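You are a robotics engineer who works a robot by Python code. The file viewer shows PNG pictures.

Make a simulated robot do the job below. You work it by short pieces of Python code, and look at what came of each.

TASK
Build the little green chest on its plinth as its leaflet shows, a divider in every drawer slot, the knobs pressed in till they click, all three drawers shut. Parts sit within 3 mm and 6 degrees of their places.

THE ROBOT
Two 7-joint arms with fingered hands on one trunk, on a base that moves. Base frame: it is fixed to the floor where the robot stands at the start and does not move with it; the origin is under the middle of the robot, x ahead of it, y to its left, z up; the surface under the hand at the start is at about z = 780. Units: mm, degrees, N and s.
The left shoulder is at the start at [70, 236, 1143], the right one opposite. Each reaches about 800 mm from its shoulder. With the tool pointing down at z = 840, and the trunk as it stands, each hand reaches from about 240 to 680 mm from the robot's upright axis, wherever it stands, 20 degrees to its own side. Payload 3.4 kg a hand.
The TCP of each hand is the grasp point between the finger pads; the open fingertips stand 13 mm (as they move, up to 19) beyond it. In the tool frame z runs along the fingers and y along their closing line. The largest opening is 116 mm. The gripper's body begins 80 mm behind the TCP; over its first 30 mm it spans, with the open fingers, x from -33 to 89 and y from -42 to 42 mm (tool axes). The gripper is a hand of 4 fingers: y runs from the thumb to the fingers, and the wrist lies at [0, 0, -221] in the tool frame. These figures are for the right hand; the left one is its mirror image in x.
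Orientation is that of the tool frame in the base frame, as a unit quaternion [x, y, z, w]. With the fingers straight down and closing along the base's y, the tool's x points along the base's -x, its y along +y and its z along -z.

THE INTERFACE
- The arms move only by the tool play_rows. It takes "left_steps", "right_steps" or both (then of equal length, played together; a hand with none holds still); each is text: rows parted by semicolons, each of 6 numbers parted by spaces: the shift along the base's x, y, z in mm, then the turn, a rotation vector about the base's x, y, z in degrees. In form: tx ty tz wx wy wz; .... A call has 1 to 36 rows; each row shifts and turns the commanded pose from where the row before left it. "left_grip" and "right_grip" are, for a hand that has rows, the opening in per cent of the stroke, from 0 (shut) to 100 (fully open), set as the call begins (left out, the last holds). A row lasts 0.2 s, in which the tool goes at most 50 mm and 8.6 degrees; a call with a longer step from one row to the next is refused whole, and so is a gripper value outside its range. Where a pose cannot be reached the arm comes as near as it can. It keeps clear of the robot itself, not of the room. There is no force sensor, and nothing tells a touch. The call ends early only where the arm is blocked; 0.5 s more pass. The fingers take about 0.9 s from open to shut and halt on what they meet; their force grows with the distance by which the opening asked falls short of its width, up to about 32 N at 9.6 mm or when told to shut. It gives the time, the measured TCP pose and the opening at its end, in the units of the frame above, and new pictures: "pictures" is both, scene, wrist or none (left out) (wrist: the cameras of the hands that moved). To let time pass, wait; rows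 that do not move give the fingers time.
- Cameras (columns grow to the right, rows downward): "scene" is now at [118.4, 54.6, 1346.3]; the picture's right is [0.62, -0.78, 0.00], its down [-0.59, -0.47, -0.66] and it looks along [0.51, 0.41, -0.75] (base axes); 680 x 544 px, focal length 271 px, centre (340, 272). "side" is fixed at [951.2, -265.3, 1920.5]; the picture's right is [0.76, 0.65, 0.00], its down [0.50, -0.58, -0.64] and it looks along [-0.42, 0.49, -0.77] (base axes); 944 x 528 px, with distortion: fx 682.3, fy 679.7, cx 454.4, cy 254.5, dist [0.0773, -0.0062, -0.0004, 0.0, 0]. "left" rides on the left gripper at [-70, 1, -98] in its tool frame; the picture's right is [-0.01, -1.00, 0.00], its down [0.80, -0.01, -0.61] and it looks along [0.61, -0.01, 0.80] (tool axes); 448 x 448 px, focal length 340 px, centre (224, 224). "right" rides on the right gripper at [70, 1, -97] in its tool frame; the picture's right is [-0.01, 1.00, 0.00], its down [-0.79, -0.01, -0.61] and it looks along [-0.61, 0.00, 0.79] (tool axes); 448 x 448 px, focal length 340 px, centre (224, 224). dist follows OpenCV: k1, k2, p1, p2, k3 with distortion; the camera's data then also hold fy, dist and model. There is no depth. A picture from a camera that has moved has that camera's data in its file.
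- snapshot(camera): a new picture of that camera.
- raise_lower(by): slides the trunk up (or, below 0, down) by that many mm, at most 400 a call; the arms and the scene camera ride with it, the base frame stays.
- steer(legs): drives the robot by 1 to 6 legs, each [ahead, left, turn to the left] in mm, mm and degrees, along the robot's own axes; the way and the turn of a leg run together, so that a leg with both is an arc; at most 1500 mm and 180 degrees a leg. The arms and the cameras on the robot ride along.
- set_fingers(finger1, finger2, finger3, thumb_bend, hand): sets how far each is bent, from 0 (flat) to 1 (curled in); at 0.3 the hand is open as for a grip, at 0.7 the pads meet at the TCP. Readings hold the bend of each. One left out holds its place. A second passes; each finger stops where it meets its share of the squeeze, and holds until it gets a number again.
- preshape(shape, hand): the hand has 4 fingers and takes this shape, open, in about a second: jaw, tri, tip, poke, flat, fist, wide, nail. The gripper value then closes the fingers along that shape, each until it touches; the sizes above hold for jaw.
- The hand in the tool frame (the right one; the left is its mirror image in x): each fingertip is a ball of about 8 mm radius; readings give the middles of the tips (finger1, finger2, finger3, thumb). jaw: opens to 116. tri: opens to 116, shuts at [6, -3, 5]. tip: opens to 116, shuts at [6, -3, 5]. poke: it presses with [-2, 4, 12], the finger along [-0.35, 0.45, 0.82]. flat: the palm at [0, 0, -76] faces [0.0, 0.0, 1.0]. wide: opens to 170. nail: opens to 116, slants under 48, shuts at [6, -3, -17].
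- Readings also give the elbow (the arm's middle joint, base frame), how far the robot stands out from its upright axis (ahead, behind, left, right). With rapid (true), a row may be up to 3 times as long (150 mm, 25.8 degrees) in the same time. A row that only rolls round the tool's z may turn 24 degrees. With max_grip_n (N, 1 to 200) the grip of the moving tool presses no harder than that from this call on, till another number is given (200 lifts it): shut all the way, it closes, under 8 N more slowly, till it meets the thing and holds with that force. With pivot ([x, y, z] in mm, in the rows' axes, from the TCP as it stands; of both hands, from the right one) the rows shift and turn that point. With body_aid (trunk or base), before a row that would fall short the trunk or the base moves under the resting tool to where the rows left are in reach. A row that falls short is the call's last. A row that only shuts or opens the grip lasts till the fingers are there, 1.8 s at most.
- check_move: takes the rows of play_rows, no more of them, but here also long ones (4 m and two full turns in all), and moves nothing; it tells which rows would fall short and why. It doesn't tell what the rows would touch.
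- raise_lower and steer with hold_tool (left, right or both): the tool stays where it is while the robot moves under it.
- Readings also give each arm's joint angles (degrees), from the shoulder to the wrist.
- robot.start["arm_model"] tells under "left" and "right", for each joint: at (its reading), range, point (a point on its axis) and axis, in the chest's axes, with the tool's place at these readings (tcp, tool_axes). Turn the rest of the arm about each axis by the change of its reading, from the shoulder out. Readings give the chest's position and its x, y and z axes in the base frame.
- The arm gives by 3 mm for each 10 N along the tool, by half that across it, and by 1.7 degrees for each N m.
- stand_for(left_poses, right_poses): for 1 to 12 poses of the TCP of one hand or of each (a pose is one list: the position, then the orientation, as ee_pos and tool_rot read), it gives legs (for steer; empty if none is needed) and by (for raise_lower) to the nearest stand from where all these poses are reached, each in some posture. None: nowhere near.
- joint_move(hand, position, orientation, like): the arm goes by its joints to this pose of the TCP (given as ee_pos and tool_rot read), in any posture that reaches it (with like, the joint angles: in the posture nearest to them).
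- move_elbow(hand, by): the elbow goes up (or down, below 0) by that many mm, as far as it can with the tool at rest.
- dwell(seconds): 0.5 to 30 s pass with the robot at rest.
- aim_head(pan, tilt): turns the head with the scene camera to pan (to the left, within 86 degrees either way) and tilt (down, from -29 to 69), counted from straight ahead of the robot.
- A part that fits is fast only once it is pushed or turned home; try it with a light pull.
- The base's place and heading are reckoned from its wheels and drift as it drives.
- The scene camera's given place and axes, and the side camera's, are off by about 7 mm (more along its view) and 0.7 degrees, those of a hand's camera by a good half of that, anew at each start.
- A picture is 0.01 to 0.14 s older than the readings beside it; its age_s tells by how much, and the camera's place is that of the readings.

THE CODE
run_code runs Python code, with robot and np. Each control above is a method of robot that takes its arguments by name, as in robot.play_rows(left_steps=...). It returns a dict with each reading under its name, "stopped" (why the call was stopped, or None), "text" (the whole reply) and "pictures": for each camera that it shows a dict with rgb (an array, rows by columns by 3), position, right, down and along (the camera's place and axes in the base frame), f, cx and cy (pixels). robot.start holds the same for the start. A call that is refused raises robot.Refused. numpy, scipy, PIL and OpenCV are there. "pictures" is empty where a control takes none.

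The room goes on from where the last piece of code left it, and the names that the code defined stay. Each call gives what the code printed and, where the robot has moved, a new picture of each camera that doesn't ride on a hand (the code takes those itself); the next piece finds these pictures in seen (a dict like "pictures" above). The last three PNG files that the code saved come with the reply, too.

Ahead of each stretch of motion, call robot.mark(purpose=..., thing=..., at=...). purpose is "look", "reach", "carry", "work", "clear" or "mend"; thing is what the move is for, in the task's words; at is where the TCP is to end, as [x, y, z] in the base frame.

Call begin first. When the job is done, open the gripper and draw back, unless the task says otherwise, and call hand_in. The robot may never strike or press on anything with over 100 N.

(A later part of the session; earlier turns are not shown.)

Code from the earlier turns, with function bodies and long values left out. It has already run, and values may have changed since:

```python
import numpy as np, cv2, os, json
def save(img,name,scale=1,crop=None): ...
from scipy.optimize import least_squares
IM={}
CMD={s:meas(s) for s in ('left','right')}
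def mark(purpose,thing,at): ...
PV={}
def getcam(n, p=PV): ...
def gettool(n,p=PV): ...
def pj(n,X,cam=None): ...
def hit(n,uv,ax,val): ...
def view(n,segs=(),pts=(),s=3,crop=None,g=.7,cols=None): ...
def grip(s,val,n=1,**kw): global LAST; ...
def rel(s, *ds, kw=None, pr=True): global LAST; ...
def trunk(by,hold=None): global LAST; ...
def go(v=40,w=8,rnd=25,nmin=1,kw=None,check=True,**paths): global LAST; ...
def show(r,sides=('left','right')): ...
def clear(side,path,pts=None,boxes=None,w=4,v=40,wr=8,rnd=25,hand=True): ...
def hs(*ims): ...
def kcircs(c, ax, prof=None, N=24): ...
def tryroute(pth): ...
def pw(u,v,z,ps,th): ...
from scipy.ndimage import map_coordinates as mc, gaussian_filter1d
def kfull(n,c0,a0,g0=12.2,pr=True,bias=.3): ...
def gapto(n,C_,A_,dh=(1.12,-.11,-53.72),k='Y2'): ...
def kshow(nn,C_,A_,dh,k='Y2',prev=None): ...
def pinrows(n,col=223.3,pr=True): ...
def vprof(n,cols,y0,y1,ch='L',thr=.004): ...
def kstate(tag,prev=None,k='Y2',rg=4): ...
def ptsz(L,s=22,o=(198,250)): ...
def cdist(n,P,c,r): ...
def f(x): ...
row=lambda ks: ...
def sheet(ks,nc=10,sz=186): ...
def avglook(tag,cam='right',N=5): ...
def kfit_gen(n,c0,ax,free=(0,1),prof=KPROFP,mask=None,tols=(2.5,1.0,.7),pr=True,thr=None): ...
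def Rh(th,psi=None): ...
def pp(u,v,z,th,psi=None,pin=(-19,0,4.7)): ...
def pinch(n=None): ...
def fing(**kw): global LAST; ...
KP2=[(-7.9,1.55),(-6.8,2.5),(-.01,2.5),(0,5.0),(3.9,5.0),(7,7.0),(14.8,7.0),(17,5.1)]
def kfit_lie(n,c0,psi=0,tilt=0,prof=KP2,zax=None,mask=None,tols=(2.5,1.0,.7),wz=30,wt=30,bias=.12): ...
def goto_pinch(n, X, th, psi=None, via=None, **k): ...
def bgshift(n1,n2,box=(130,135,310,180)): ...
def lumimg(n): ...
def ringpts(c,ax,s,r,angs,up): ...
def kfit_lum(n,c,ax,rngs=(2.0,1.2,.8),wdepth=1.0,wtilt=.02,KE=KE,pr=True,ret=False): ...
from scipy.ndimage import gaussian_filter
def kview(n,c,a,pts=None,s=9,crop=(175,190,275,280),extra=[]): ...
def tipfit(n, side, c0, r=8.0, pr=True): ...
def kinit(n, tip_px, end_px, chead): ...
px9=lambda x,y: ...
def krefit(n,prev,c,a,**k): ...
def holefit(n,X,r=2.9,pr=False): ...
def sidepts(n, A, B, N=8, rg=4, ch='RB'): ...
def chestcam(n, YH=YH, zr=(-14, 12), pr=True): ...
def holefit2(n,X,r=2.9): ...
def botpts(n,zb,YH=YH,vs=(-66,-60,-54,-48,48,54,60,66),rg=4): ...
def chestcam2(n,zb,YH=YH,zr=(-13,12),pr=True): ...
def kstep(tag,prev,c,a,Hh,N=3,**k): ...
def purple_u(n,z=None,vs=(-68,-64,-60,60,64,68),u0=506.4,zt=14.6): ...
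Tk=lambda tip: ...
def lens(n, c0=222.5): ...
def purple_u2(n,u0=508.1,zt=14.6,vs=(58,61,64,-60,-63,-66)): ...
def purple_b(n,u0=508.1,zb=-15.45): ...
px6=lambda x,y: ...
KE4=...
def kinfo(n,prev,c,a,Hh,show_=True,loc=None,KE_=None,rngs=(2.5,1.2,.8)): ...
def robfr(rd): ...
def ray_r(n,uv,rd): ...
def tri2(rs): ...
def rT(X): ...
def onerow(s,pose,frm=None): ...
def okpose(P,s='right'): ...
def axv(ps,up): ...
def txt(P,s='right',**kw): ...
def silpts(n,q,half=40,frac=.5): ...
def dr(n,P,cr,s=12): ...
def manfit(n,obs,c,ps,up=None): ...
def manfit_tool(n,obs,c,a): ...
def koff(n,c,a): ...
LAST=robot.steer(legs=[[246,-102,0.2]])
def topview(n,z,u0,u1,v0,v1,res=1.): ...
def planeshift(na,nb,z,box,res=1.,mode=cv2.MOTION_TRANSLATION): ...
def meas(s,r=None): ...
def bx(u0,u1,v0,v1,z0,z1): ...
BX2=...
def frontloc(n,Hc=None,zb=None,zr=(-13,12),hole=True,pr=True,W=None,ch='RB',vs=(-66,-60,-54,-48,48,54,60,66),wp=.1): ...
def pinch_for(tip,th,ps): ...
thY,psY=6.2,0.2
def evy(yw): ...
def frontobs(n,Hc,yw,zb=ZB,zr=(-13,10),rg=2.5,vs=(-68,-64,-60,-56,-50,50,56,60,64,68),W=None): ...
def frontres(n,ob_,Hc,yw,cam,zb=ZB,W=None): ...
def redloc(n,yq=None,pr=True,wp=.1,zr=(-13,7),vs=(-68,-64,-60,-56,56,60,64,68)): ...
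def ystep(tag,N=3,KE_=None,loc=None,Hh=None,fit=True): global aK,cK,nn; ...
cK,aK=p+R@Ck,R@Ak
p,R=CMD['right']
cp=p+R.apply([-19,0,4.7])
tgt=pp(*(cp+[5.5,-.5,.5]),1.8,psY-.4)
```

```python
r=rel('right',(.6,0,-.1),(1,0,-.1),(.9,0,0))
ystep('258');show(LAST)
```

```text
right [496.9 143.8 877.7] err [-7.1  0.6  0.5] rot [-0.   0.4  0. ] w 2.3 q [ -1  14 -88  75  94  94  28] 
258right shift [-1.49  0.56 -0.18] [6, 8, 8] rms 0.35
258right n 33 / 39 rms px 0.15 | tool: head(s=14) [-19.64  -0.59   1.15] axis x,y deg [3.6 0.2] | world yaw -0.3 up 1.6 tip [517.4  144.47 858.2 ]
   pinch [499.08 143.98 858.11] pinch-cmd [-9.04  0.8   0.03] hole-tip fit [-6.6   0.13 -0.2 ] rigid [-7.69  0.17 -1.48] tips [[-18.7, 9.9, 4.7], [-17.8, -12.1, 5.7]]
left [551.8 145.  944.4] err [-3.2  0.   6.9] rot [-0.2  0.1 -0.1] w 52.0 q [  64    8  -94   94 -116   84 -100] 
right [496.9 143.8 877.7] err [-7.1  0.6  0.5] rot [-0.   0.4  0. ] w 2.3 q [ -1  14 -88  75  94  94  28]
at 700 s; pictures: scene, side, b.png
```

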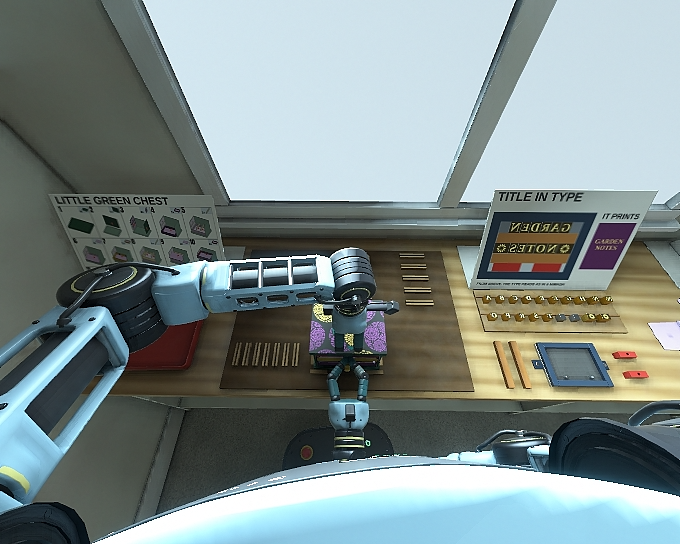

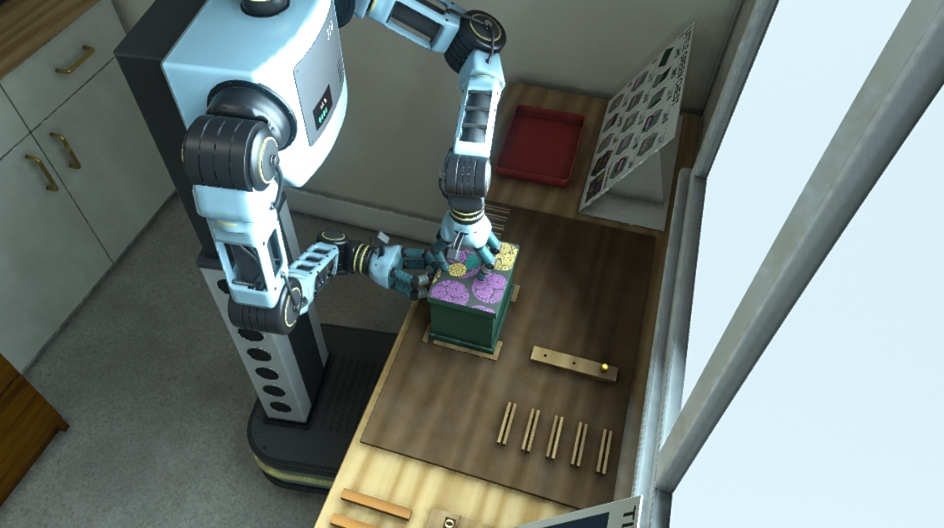

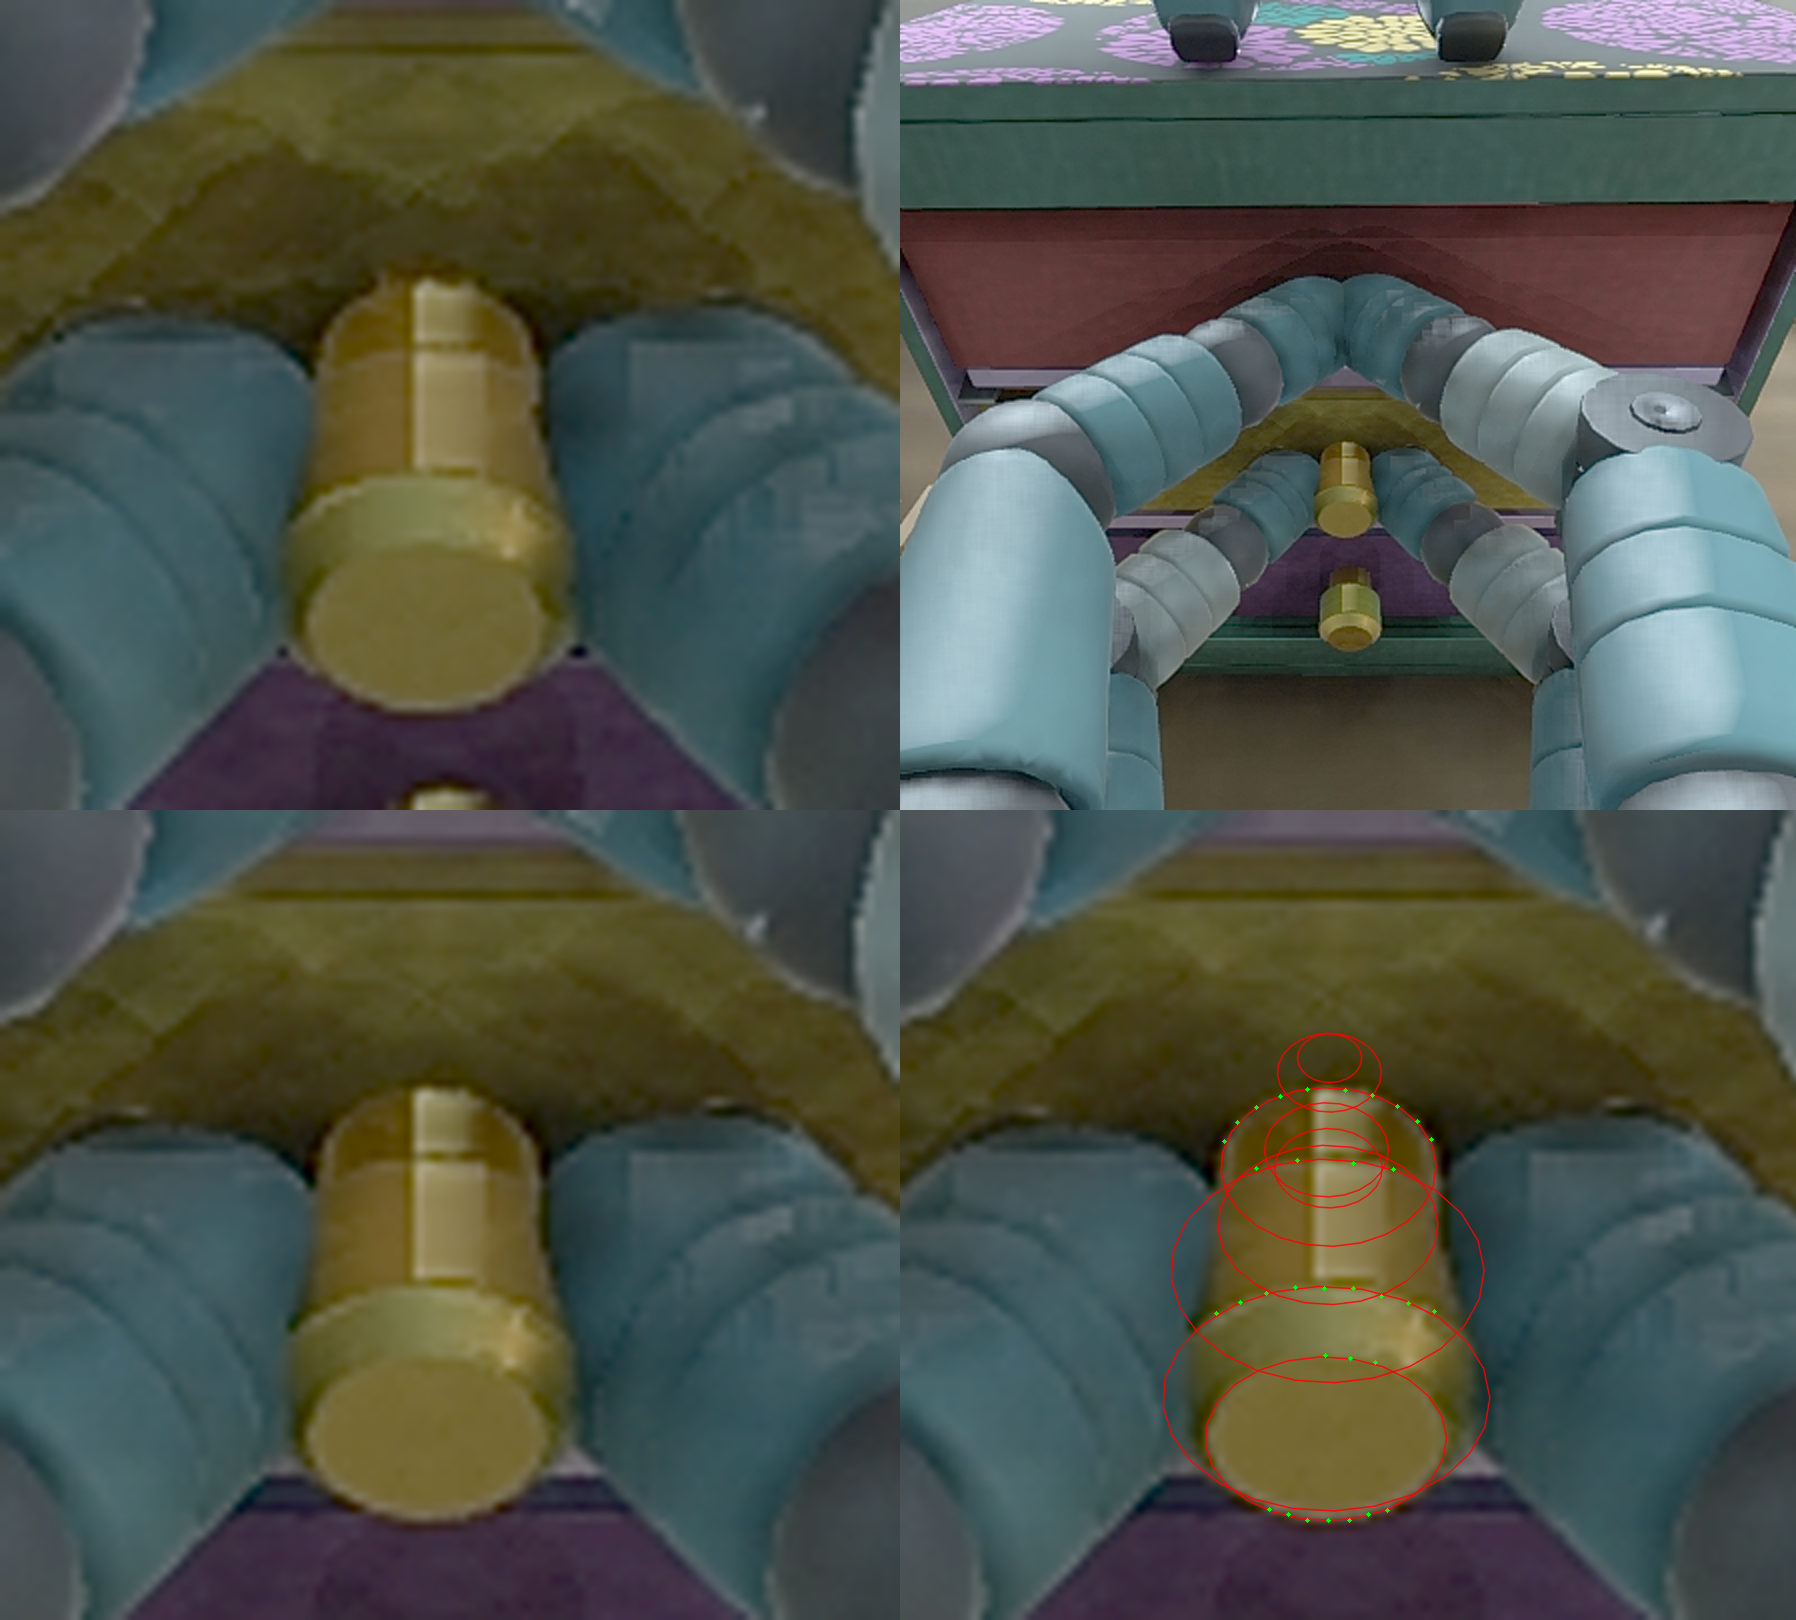

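```python
def hedge(n,x,y,rg=4,hw=12,sg=0):
    L=lumimg(n)[:,int(x-hw):int(x+hw+1)].mean(1);t=np.arange(y-rg,y+rg,.05);v=mc(L,[t],order=3);g=gaussian_filter1d(v,8,order=1);g=np.abs(g) if sg==0 else g*sg;return t[g[8:-8].argmax()+8]
def fixloc(n,ref,feats,pr=True):
    # feats: (x px, y px in ref, plane u, sign): horizontal edges on fixed parts
    X=[hit(ref,(x,hedge(ref,x,y,sg=sg,hw=hw)),'u',u) for x,y,u,sg,hw in feats]
    for i in (0,2): PV[f'i_{n}_{i}']=0.
    for rg in (5,2.5):
        Y=[hedge(n,pj(n,q)[0],pj(n,q)[1],rg=rg,sg=f_[3],hw=f_[4]) for q,f_ in zip(X,feats)]
        def f(x): o,R=getcam(n);return np.array([pj(n,q,(o+[x[0],0,x[1]],R))[1]-y for q,y in zip(X,Y)])
        s_=least_squares(f,[0,0],loss='soft_l1',f_scale=.2);PV[f'i_{n}_0']+=s_.x[0];PV[f'i_{n}_2']+=s_.x[1]
    if pr: print(n,'shift',[round(PV[f'i_{n}_{i}'],2) for i in range(3)],'res',s_.fun.round(2),'pinch',pinch(n).round(2))
save(hs(view('257right',s=4,crop=(130,0,330,350),g=.5),view('258right',s=4,crop=(130,0,330,350),g=.5)),'a.png')
```

```text
at 700 s; pictures: a.png
```

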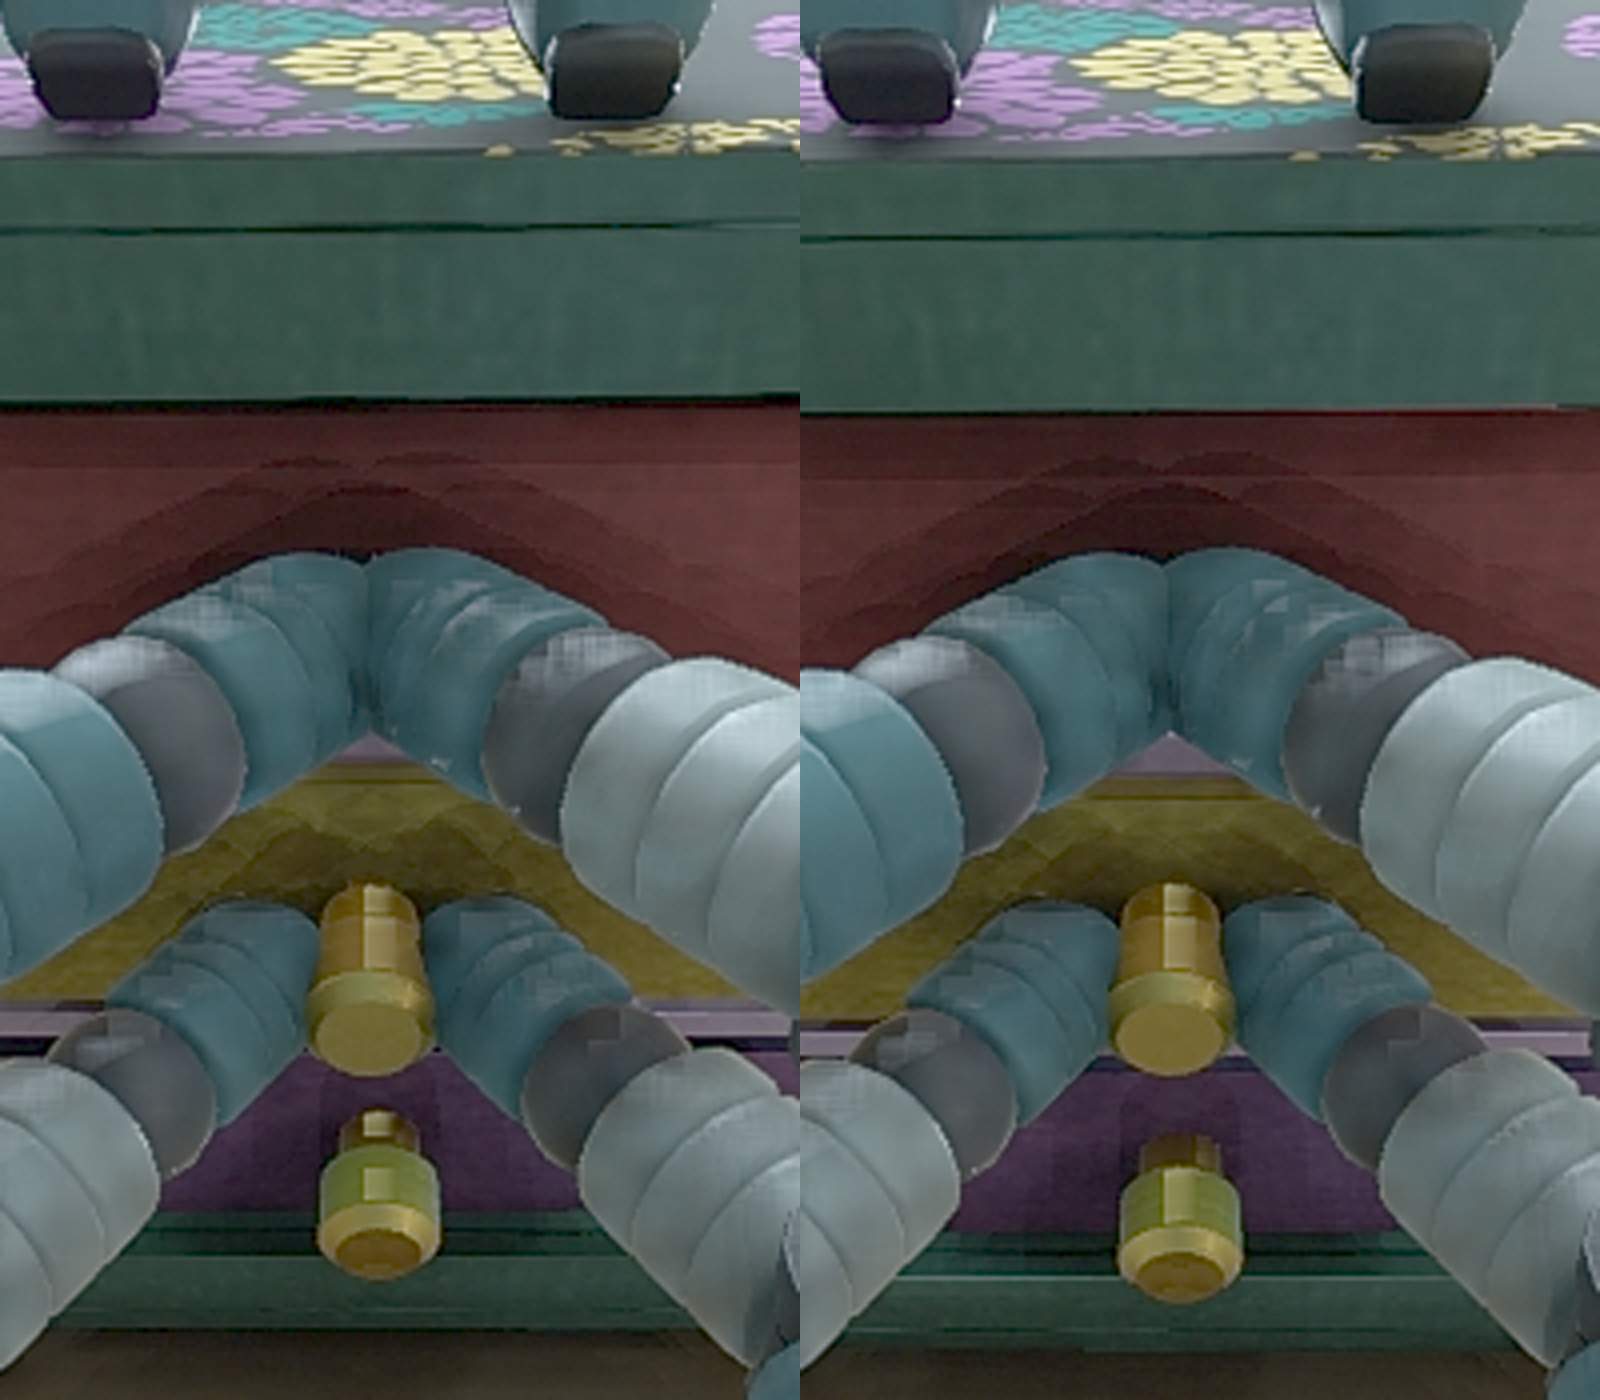

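```python
FE=[(215,38.3,503.5,-1,10),(215,100.2,503.5,-1,10),(225,319.5,494,-1,3),(190,332.5,503,-1,8),(255,332.5,503,-1,8)]
p,R=gettool('258right');C1,A1=R.T@(cK-p),R.T@aK
fixloc('258right','257right',FE);p,R=gettool('258right');cK,aK=p+R@C1,R@A1;print('tip',cK+7.9*aK)
for n_,y1,y2 in (('256right',190.6,246.5),('257right',194.9,250.5),('258right',198.9,255)):
    print(n_,'yellow top',hit(n_,(222,hedge(n_,222,y1-.8,rg=1.5,hw=6,sg=-1)),'u',510.8).round(2),'bottom',hit(n_,(145,hedge(n_,145,y2,rg=3,hw=6,sg=-1)),'z',842.55).round(2))
```

```text
258right shift [np.float64(0.07), np.float64(0.56), np.float64(-0.53)] res [ 0.19 -0.65 -0.33  0.12  0.27] pinch [500.64 143.96 857.77]
tip [518.96 144.46 857.86]
256right yellow top [510.8  144.39 873.59] bottom [511.9  180.12 842.55]
257right yellow top [510.8  144.38 873.73] bottom [512.14 180.08 842.55]
258right yellow top [510.8  144.32 873.81] bottom [511.77 179.28 842.55]
at 700 s; pictures: none, as the robot has not moved
```

```python
mark('work','check the yellow drawer knob with a light pull',CMD['right'][0]+[-11,0,0])
r=rel('right',(.8,0,0),(0,0,0),(-1.2,0,0),(-2.5,0,0),(-2.8,0,0),(-2.6,0,0),(-1.8,0,0),(-1,0,0))
n_=avglook('259',N=3);PV['i_259right_1']=.5;fixloc(n_,'257right',FE)
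c9,a9,pt=krefit(n_,'258right',cK,aK,wdepth=1,KE=KE4)
q=pj(n_,np.array([c9[0],144.4,873.75]));print('yellow front at u',hit(n_,(222,hedge(n_,222,q[1],rg=2.5,hw=6,sg=-1)),'z',873.75).round(2),'knob shoulder',c9.round(2))
save(hs(view('258right',s=9,crop=(175,180,275,280),g=.5),view(n_,s=9,crop=(175,180,275,280),g=.5)),'a.png')
```

```text
right [492.7 141.6 877.2] err [-0.3 -1.6 -0. ] rot [-0.   0.1 -0.1] w 2.3 q [ -1  14 -88  75  94  95  29] 
259right shift [np.float64(-0.4), 0.5, np.float64(0.09)] res [ 0.18 -0.73  0.19  0.14 -0.66] pinch [496.52 142.55 857.84]
259right n 34 / 39 rms px 0.17 | tool: head(s=14) [-19.45  -0.55   1.83] axis x,y deg [ 2.2 -0.1] | world yaw -0.2 up 0.5 tip [515.54 143.05 857.67]
yellow front at u [506.84 142.88 873.75] knob shoulder [507.64 143.08 857.6 ]
at 702 s; pictures: scene, side, a.png
```

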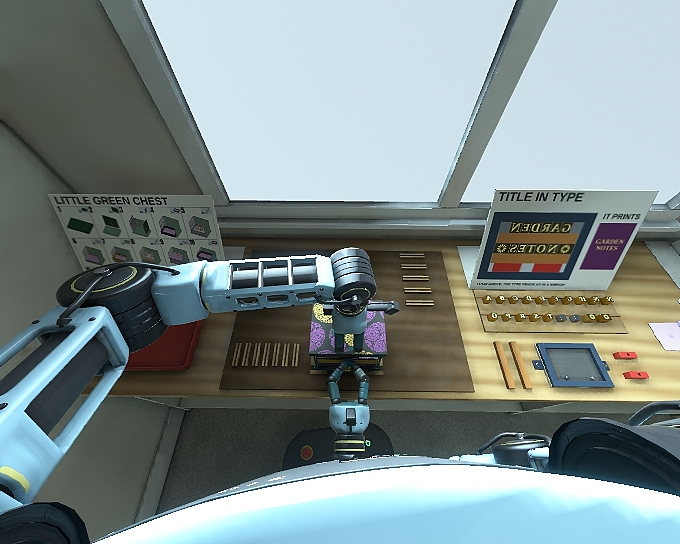

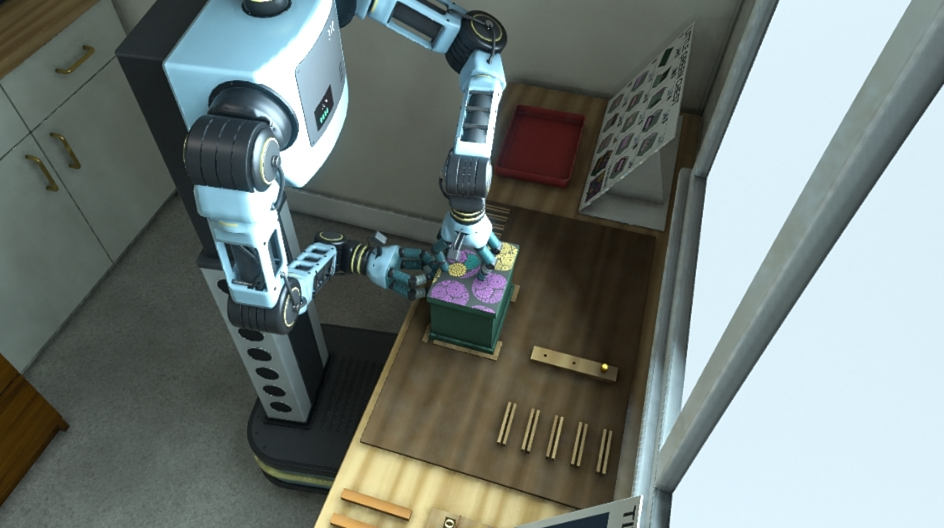

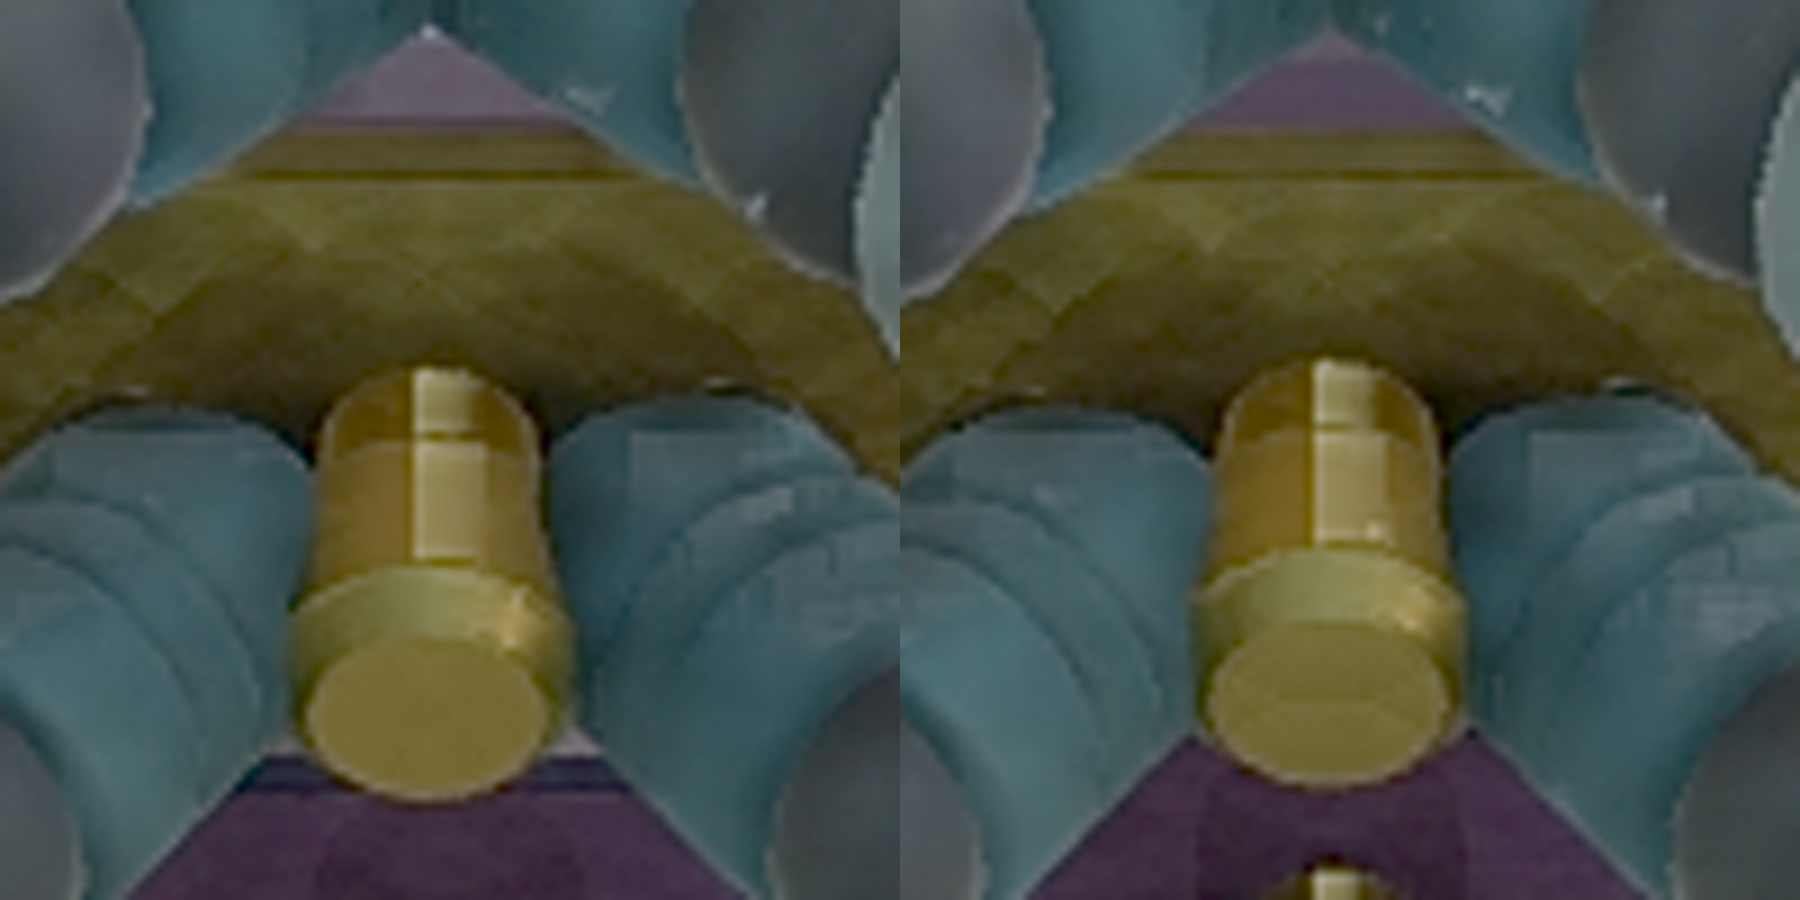

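```python
mark('work','shut the yellow drawer',CMD['right'][0]+[5.5,1.2,0])
r=rel('right',(1,.3,0),(1.8,.4,0),(1.8,.4,0),(.9,.1,0))
pr_,Rr=CMD['right'];pl,Rl=CMD['left']
mark('clear','the yellow drawer knob',pr_+[-28,0,0])
r=grip('right',14,n=1)
go(right=[(pr_+[-28,0,0],Rr)],left=[(pl+[0,0,14],Rl),(pl+[6,0,26],Rl)],v=9,rnd=5)
n_=avglook('260',N=4);redloc(n_)
save(hs(view(n_,s=2,g=.5),view(n_,s=9,crop=(175,170,275,270),g=.5)),'a.png')
```

```text
right [495.8 143.1 878.8] err [-2.6 -1.3  1.6] rot [0. 0. 0.] w 2.3 q [ -1  13 -88  75  94  94  29] 
right [496.8 143.4 878.7] err [-1.6 -1.   1.5] rot [ 0.  -0.1  0. ] w 25.9 q [ -1  13 -88  75  94  94  29] 
[[18.2, 21.0, 3.1], [-18.8, 21.0, 4.3], [-19.3, -20.9, 4.0], [19.2, -20.8, 3.8]]
right [468.7 144.3 876.9] err [-1.7 -0.1 -0.3] rot [ 0.   0.  -0.1] w 25.5 q [ -3  12 -90  74  92  98  29] 
left [559.7 144.5 964.4] err [-1.3 -0.5  0.9] rot [-0.1  0.1 -0.1] w 58.4 q [  66    8  -93   96 -114   86  -99] 
260right shift [-2.16  0.91 -0.03] [8, 8, 8] rms 0.41
at 706 s; pictures: scene, side, a.png
```

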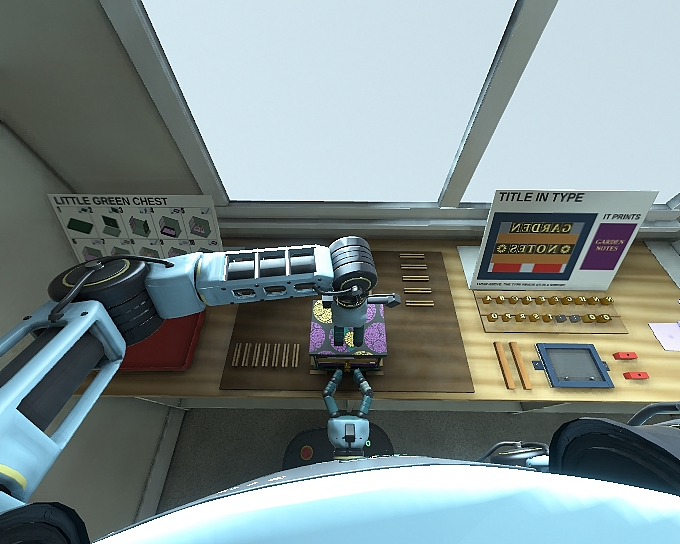

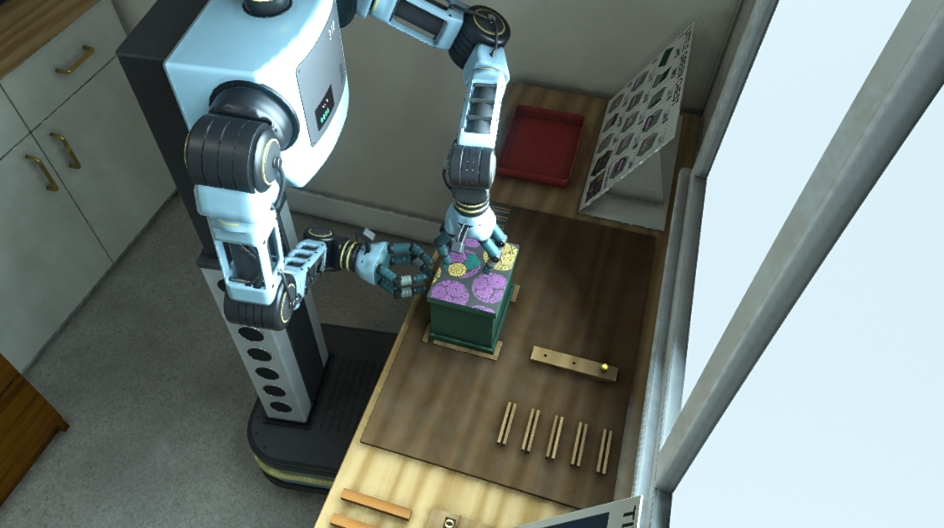

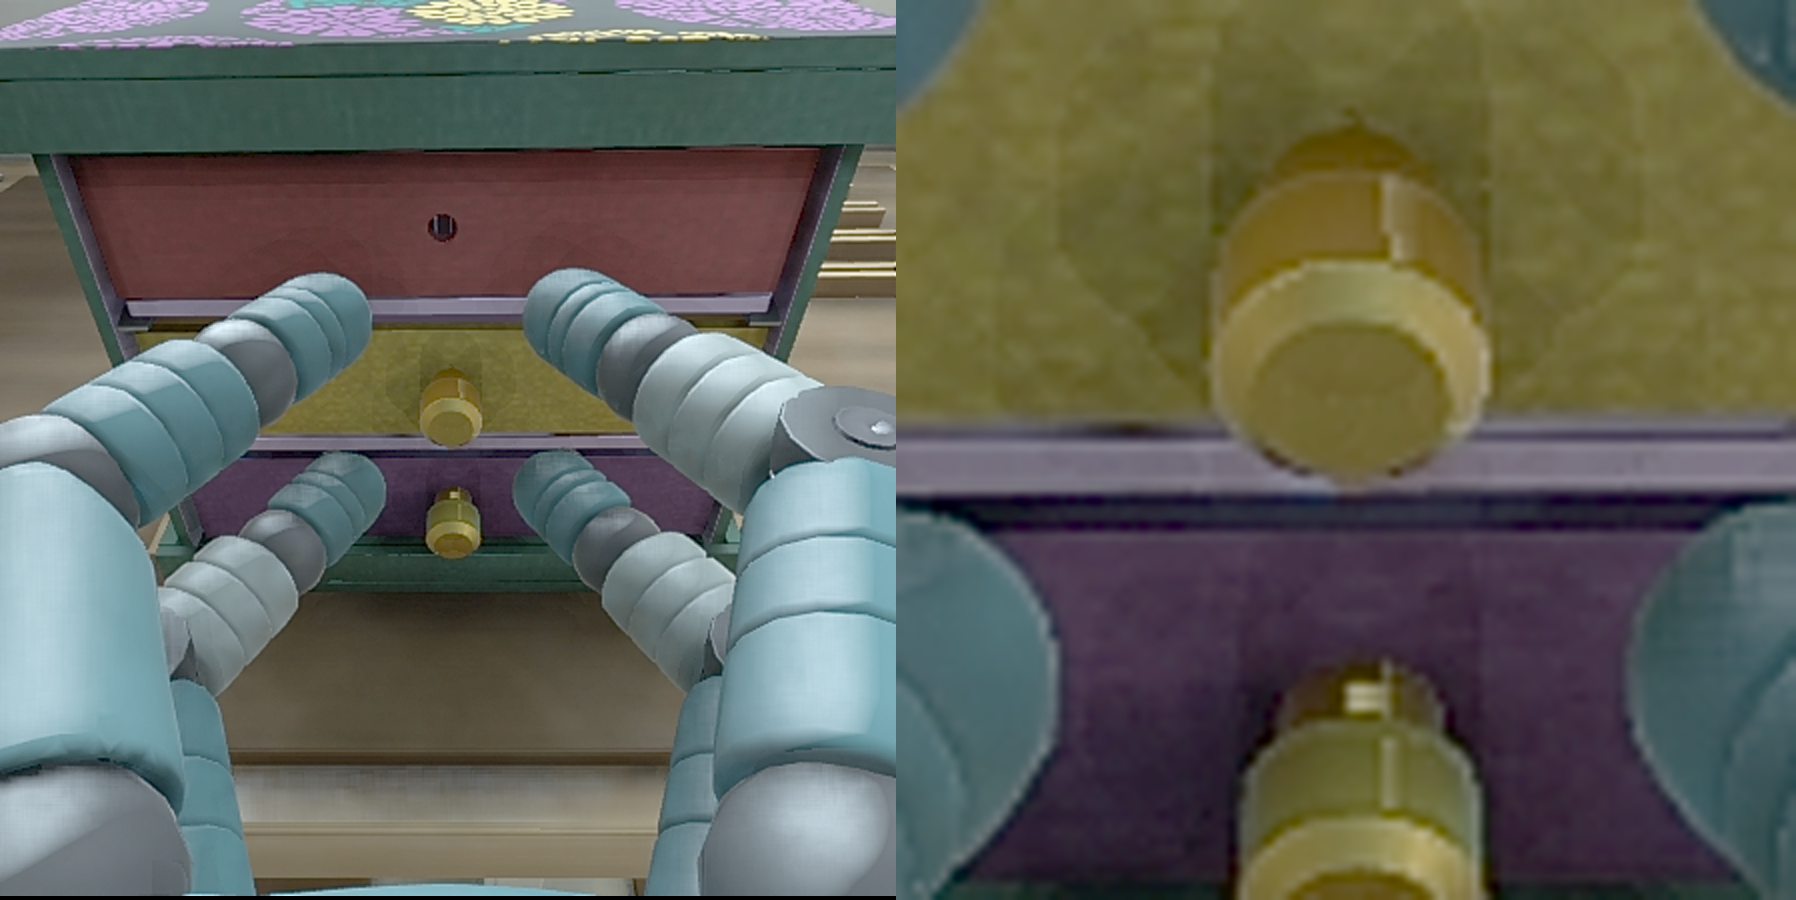

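```python
mark('reach','the knob for the red drawer',CMD['right'][0])
trunk(-185,hold='both');print(LAST['chest position'],LAST['stopped'])
for s in CMD: CMD[s]=meas(s)
K3=np.array([838.7,80.5,799.2])
BX3=dict(BX2,yknob=bx(494,511,137,151,851,865),holder=bx(704,866,66,98,788,799.2),sill=bx(905,1000,-600,800,780,895),racks=bx(690,880,-90,-20,788,800),poster=bx(700,900,-600,-236,780,1050),knob3=bx(831,846,73,88,799,817),lefthand=bx(505,615,55,190,950,1250))
def toK(psi=85,th=80,zk=852): return [pw(464,132,856,4,0),pw(451,93,848,28,3),pw(486,6,846,55,14),pw(590,-22,848,54,32),pw(680,-15,856,50,45),pw(752,45,862,64,65),pw(K3[0]-4,K3[1]-6,zk,psi,th)]
rt=toK()
print(tryroute(rt));clear('right',rt,boxes=BX3,w=25)
```

```text
left [559.4 144.4 964.6] err [-1.6 -0.6  1.1] rot [-0.1  0.1 -0.1] w 58.4 q [ 81   7 -75 102 -96 105 -95] 
right [469.  144.1 877.1] err [-1.5 -0.3 -0.1] rot [-0.  0. -0.] w 25.5 q [ -2  24 -92 119  87 100  -6] 
[123.8, 223.6, 1144.3] None
(21, 'every row is in reach | -45: every row is in reach | +45: every row is in reach')
21 rows {'chest': [(21, 6.0)], 'plinth': [(42, 6.0)], 'lid': [(26, 0.0)], 'pknob': [(32, 0.0)], 'stopR': [(44, 6.0)], 'yknob': [(17, 0.0)], 'sill': [(15, 21.0)], 'knob3': [(29, 20.5)]}
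at 710 s; pictures: scene, side
```

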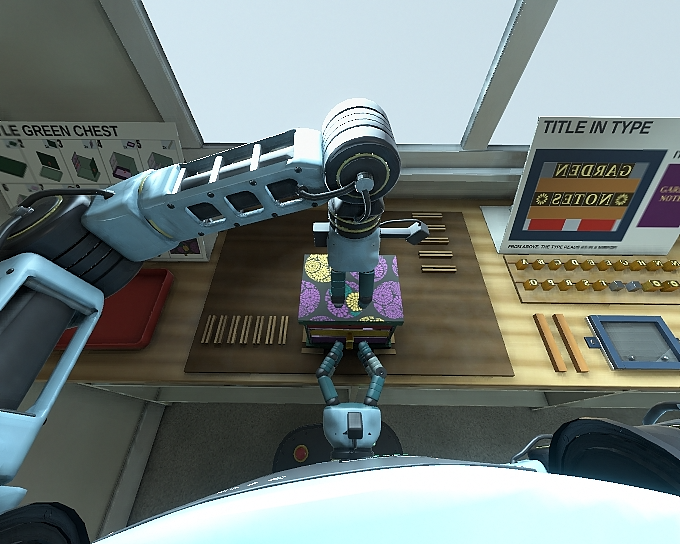

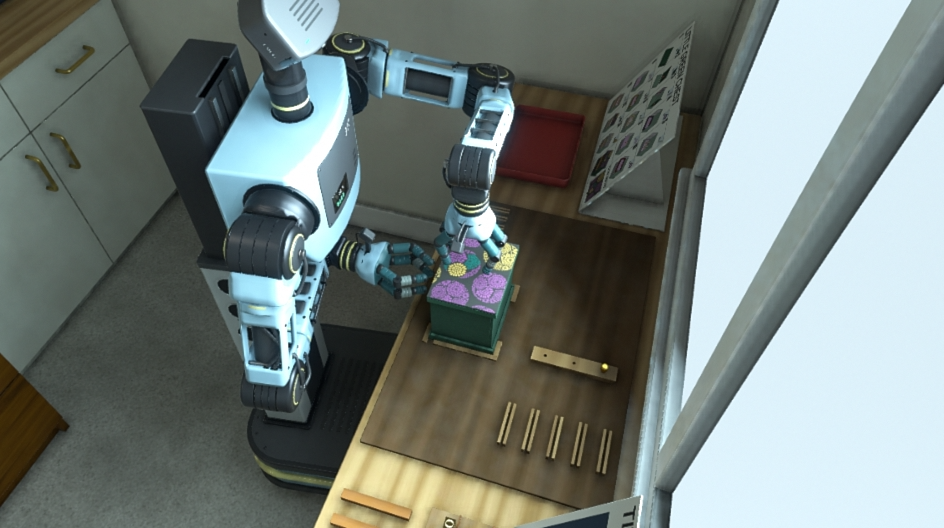

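```python
for th in (-8,-11):
    print(th,tryroute([pp(470,145,890,th/2,-.7),pp(485,145,896.5,th,-.7),pp(503,145,896.5,th,-.7)]))
mark('reach','the knob for the red drawer',rt[-1][0])
go(right=rt,v=34,w=7,kw=dict(right_grip=14))
CMD['right']=(CMD['right'][0],meas('right')[1]) if False else CMD['right']
n_=avglook('261',N=4)
cH=K3.copy();aH=np.array([0,0,-1.]);q=pj(n_,cH+[0,0,9]);print(q)
save(hs(view(n_,s=2,g=.55),view(n_,kcircs(cH,aH,prof=KP2),s=10,crop=(q[0]-40,q[1]-42,q[0]+40,q[1]+42),g=.55)),'a.png')
```

```text
-8 (2, 'every row is in reach | -45: every row is in reach | +45: every row is in reach')
-11 (3, 'every row is in reach | -45: every row is in reach | +45: every row is in reach')
right [835.2  88.9 862.2] err [-1.1 -3.3  2. ] rot [ 0.1  0.3 -0.2] w 25.5 q [ 73  18 -64  50  72 -88  40] 
[232.27 180.36]
at 715 s; pictures: scene, side, a.png
```

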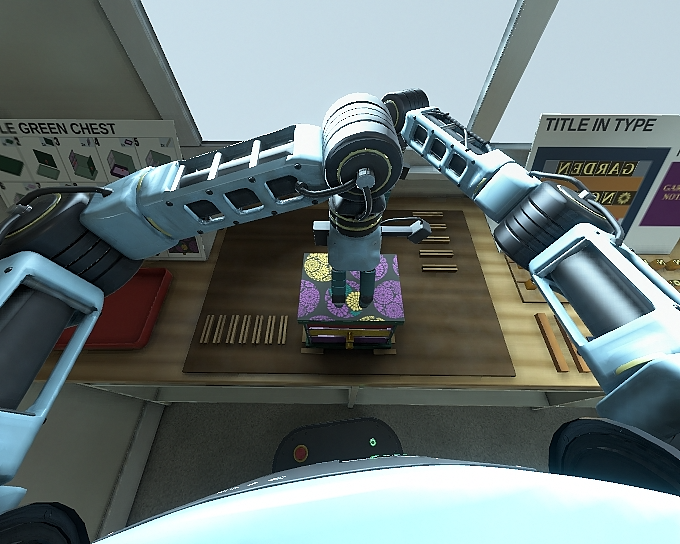

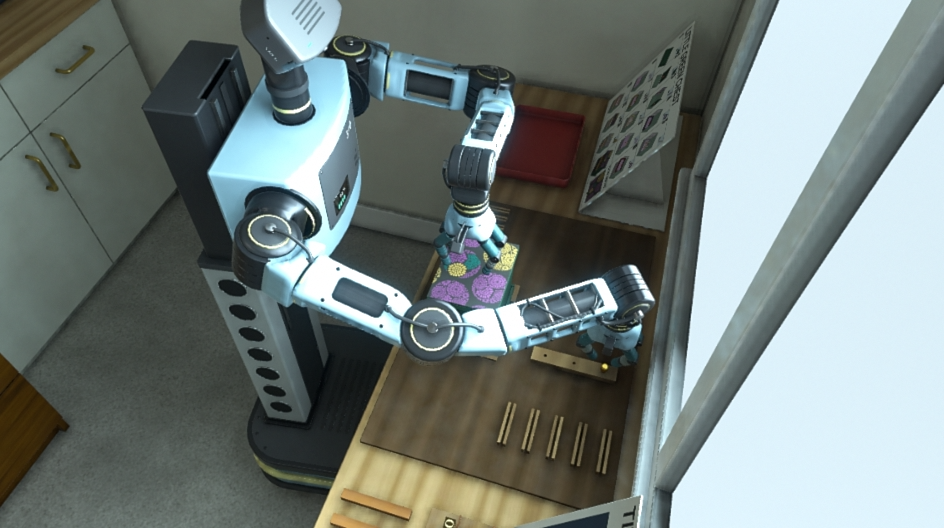

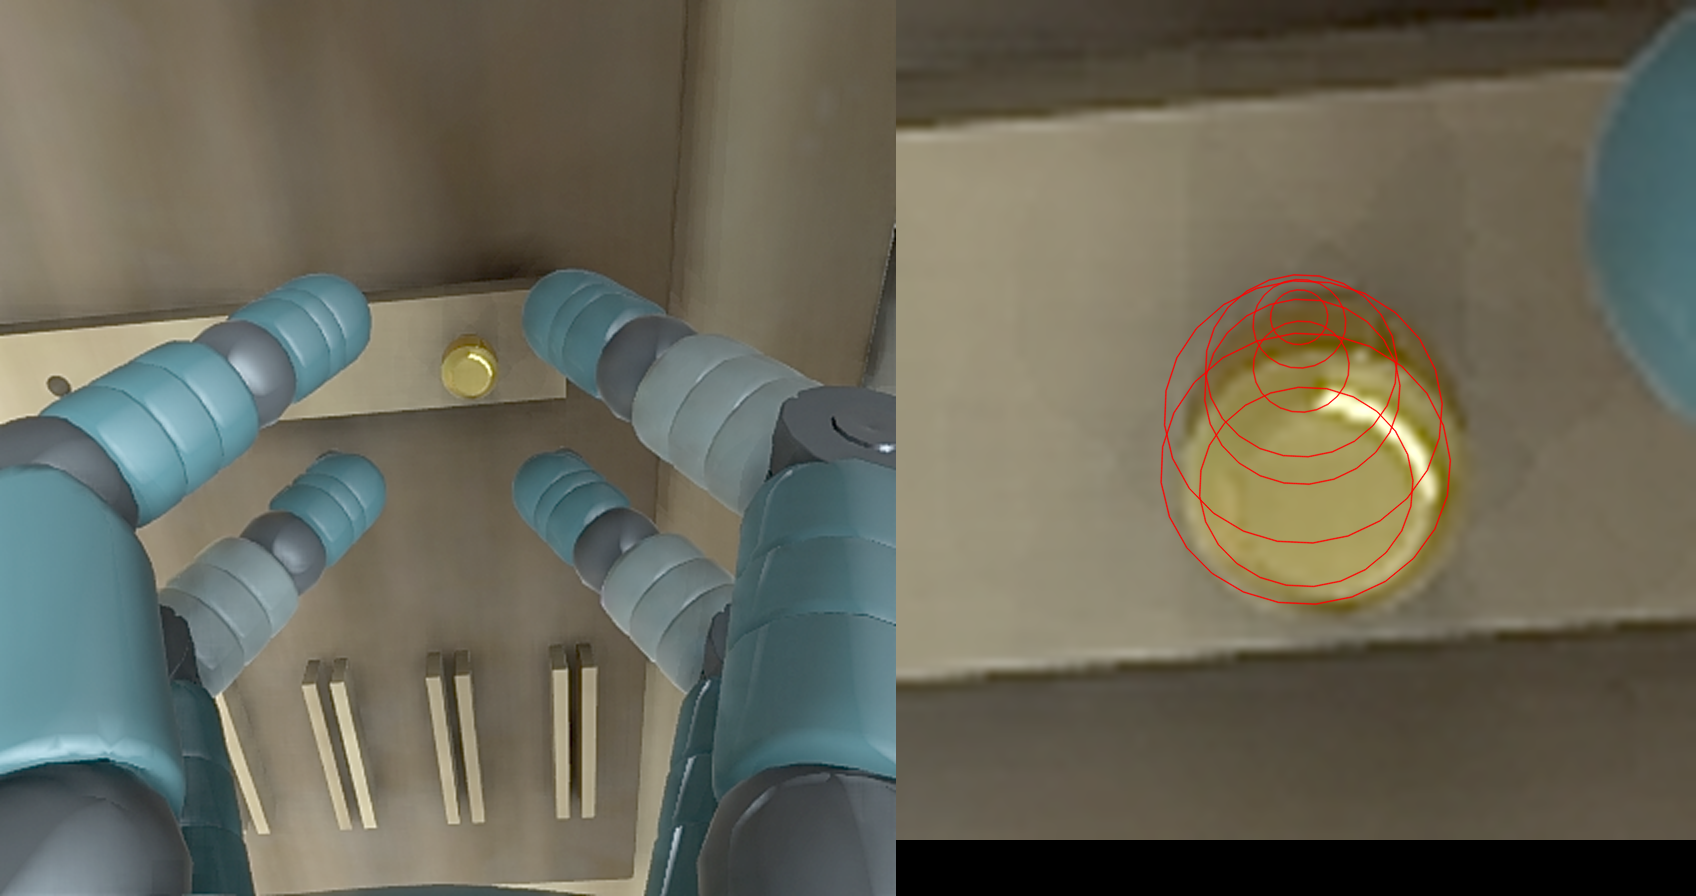

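```python
def kfit_up(n,c,rngs=(3,1.5,1),freez=False,rings=((14.8,7,np.arange(100,261,10.)),(7,7,np.r_[np.arange(-85,-20,10.),np.arange(25,86,10.)])),pr=True):
    im=IM[n]['rgb'].astype(np.float32);A_=gaussian_filter(np.log(im[...,2]+10)-np.log(im[...,:2].mean(2)+10),.4);up=gettool(n)[1][:,0];a_=np.array([0,0,-1.]);c=np.array(c,float)
    pr_=lambda c,d=0:np.vstack([pj(n,ringpts(c,a_,s,r+d,an,up)) for s,r,an in rings])
    for rg in rngs:
        q=pr_(c);nr=pr_(c,1)-q;nr/=np.linalg.norm(nr,axis=1)[:,None];ts=np.arange(-rg-.5,rg+.51,.1)
        V=np.array([mc(A_,[q[i,1]+ts*nr[i,1],q[i,0]+ts*nr[i,0]],order=3) for i in range(len(q))]);G=np.gradient(V,axis=1)[:,5:-5];k=G.argmax(1);ok=(k>0)&(k<G.shape[1]-1);tg=q+nr*ts[5:-5][k][:,None]
        s_=least_squares(lambda x:((pr_(c+[x[0],x[1],0],x[2])-tg)*nr).sum(1)[ok],[0,0,0],loss='soft_l1',f_scale=.3);c=c+[s_.x[0],s_.x[1],0]
    p,R=gettool(n)
    if pr: print(n,'shoulder',c.round(2),'dr',s_.x[2].round(2),ok.sum(),'rms',np.sqrt(np.mean(s_.fun**2)).round(2),'tool head11.3',(R.T@(c+[0,0,11.3]-p)).round(2))
    return c,tg[ok]
cH,pt=kfit_up('261right',K3+[.9,-.6,0])
save(kview('261right',cH,aH,pt,s=11,crop=(194,142,274,222)),'a.png')
print(pinch('261right'))
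```

```text
261right shoulder [839.72  79.82 799.2 ] dr -0.23 23 rms 0.21 tool head11.3 [-16.87   5.45  49.  ]
[833.63  70.56 853.78]
at 715 s; pictures: a.png
```

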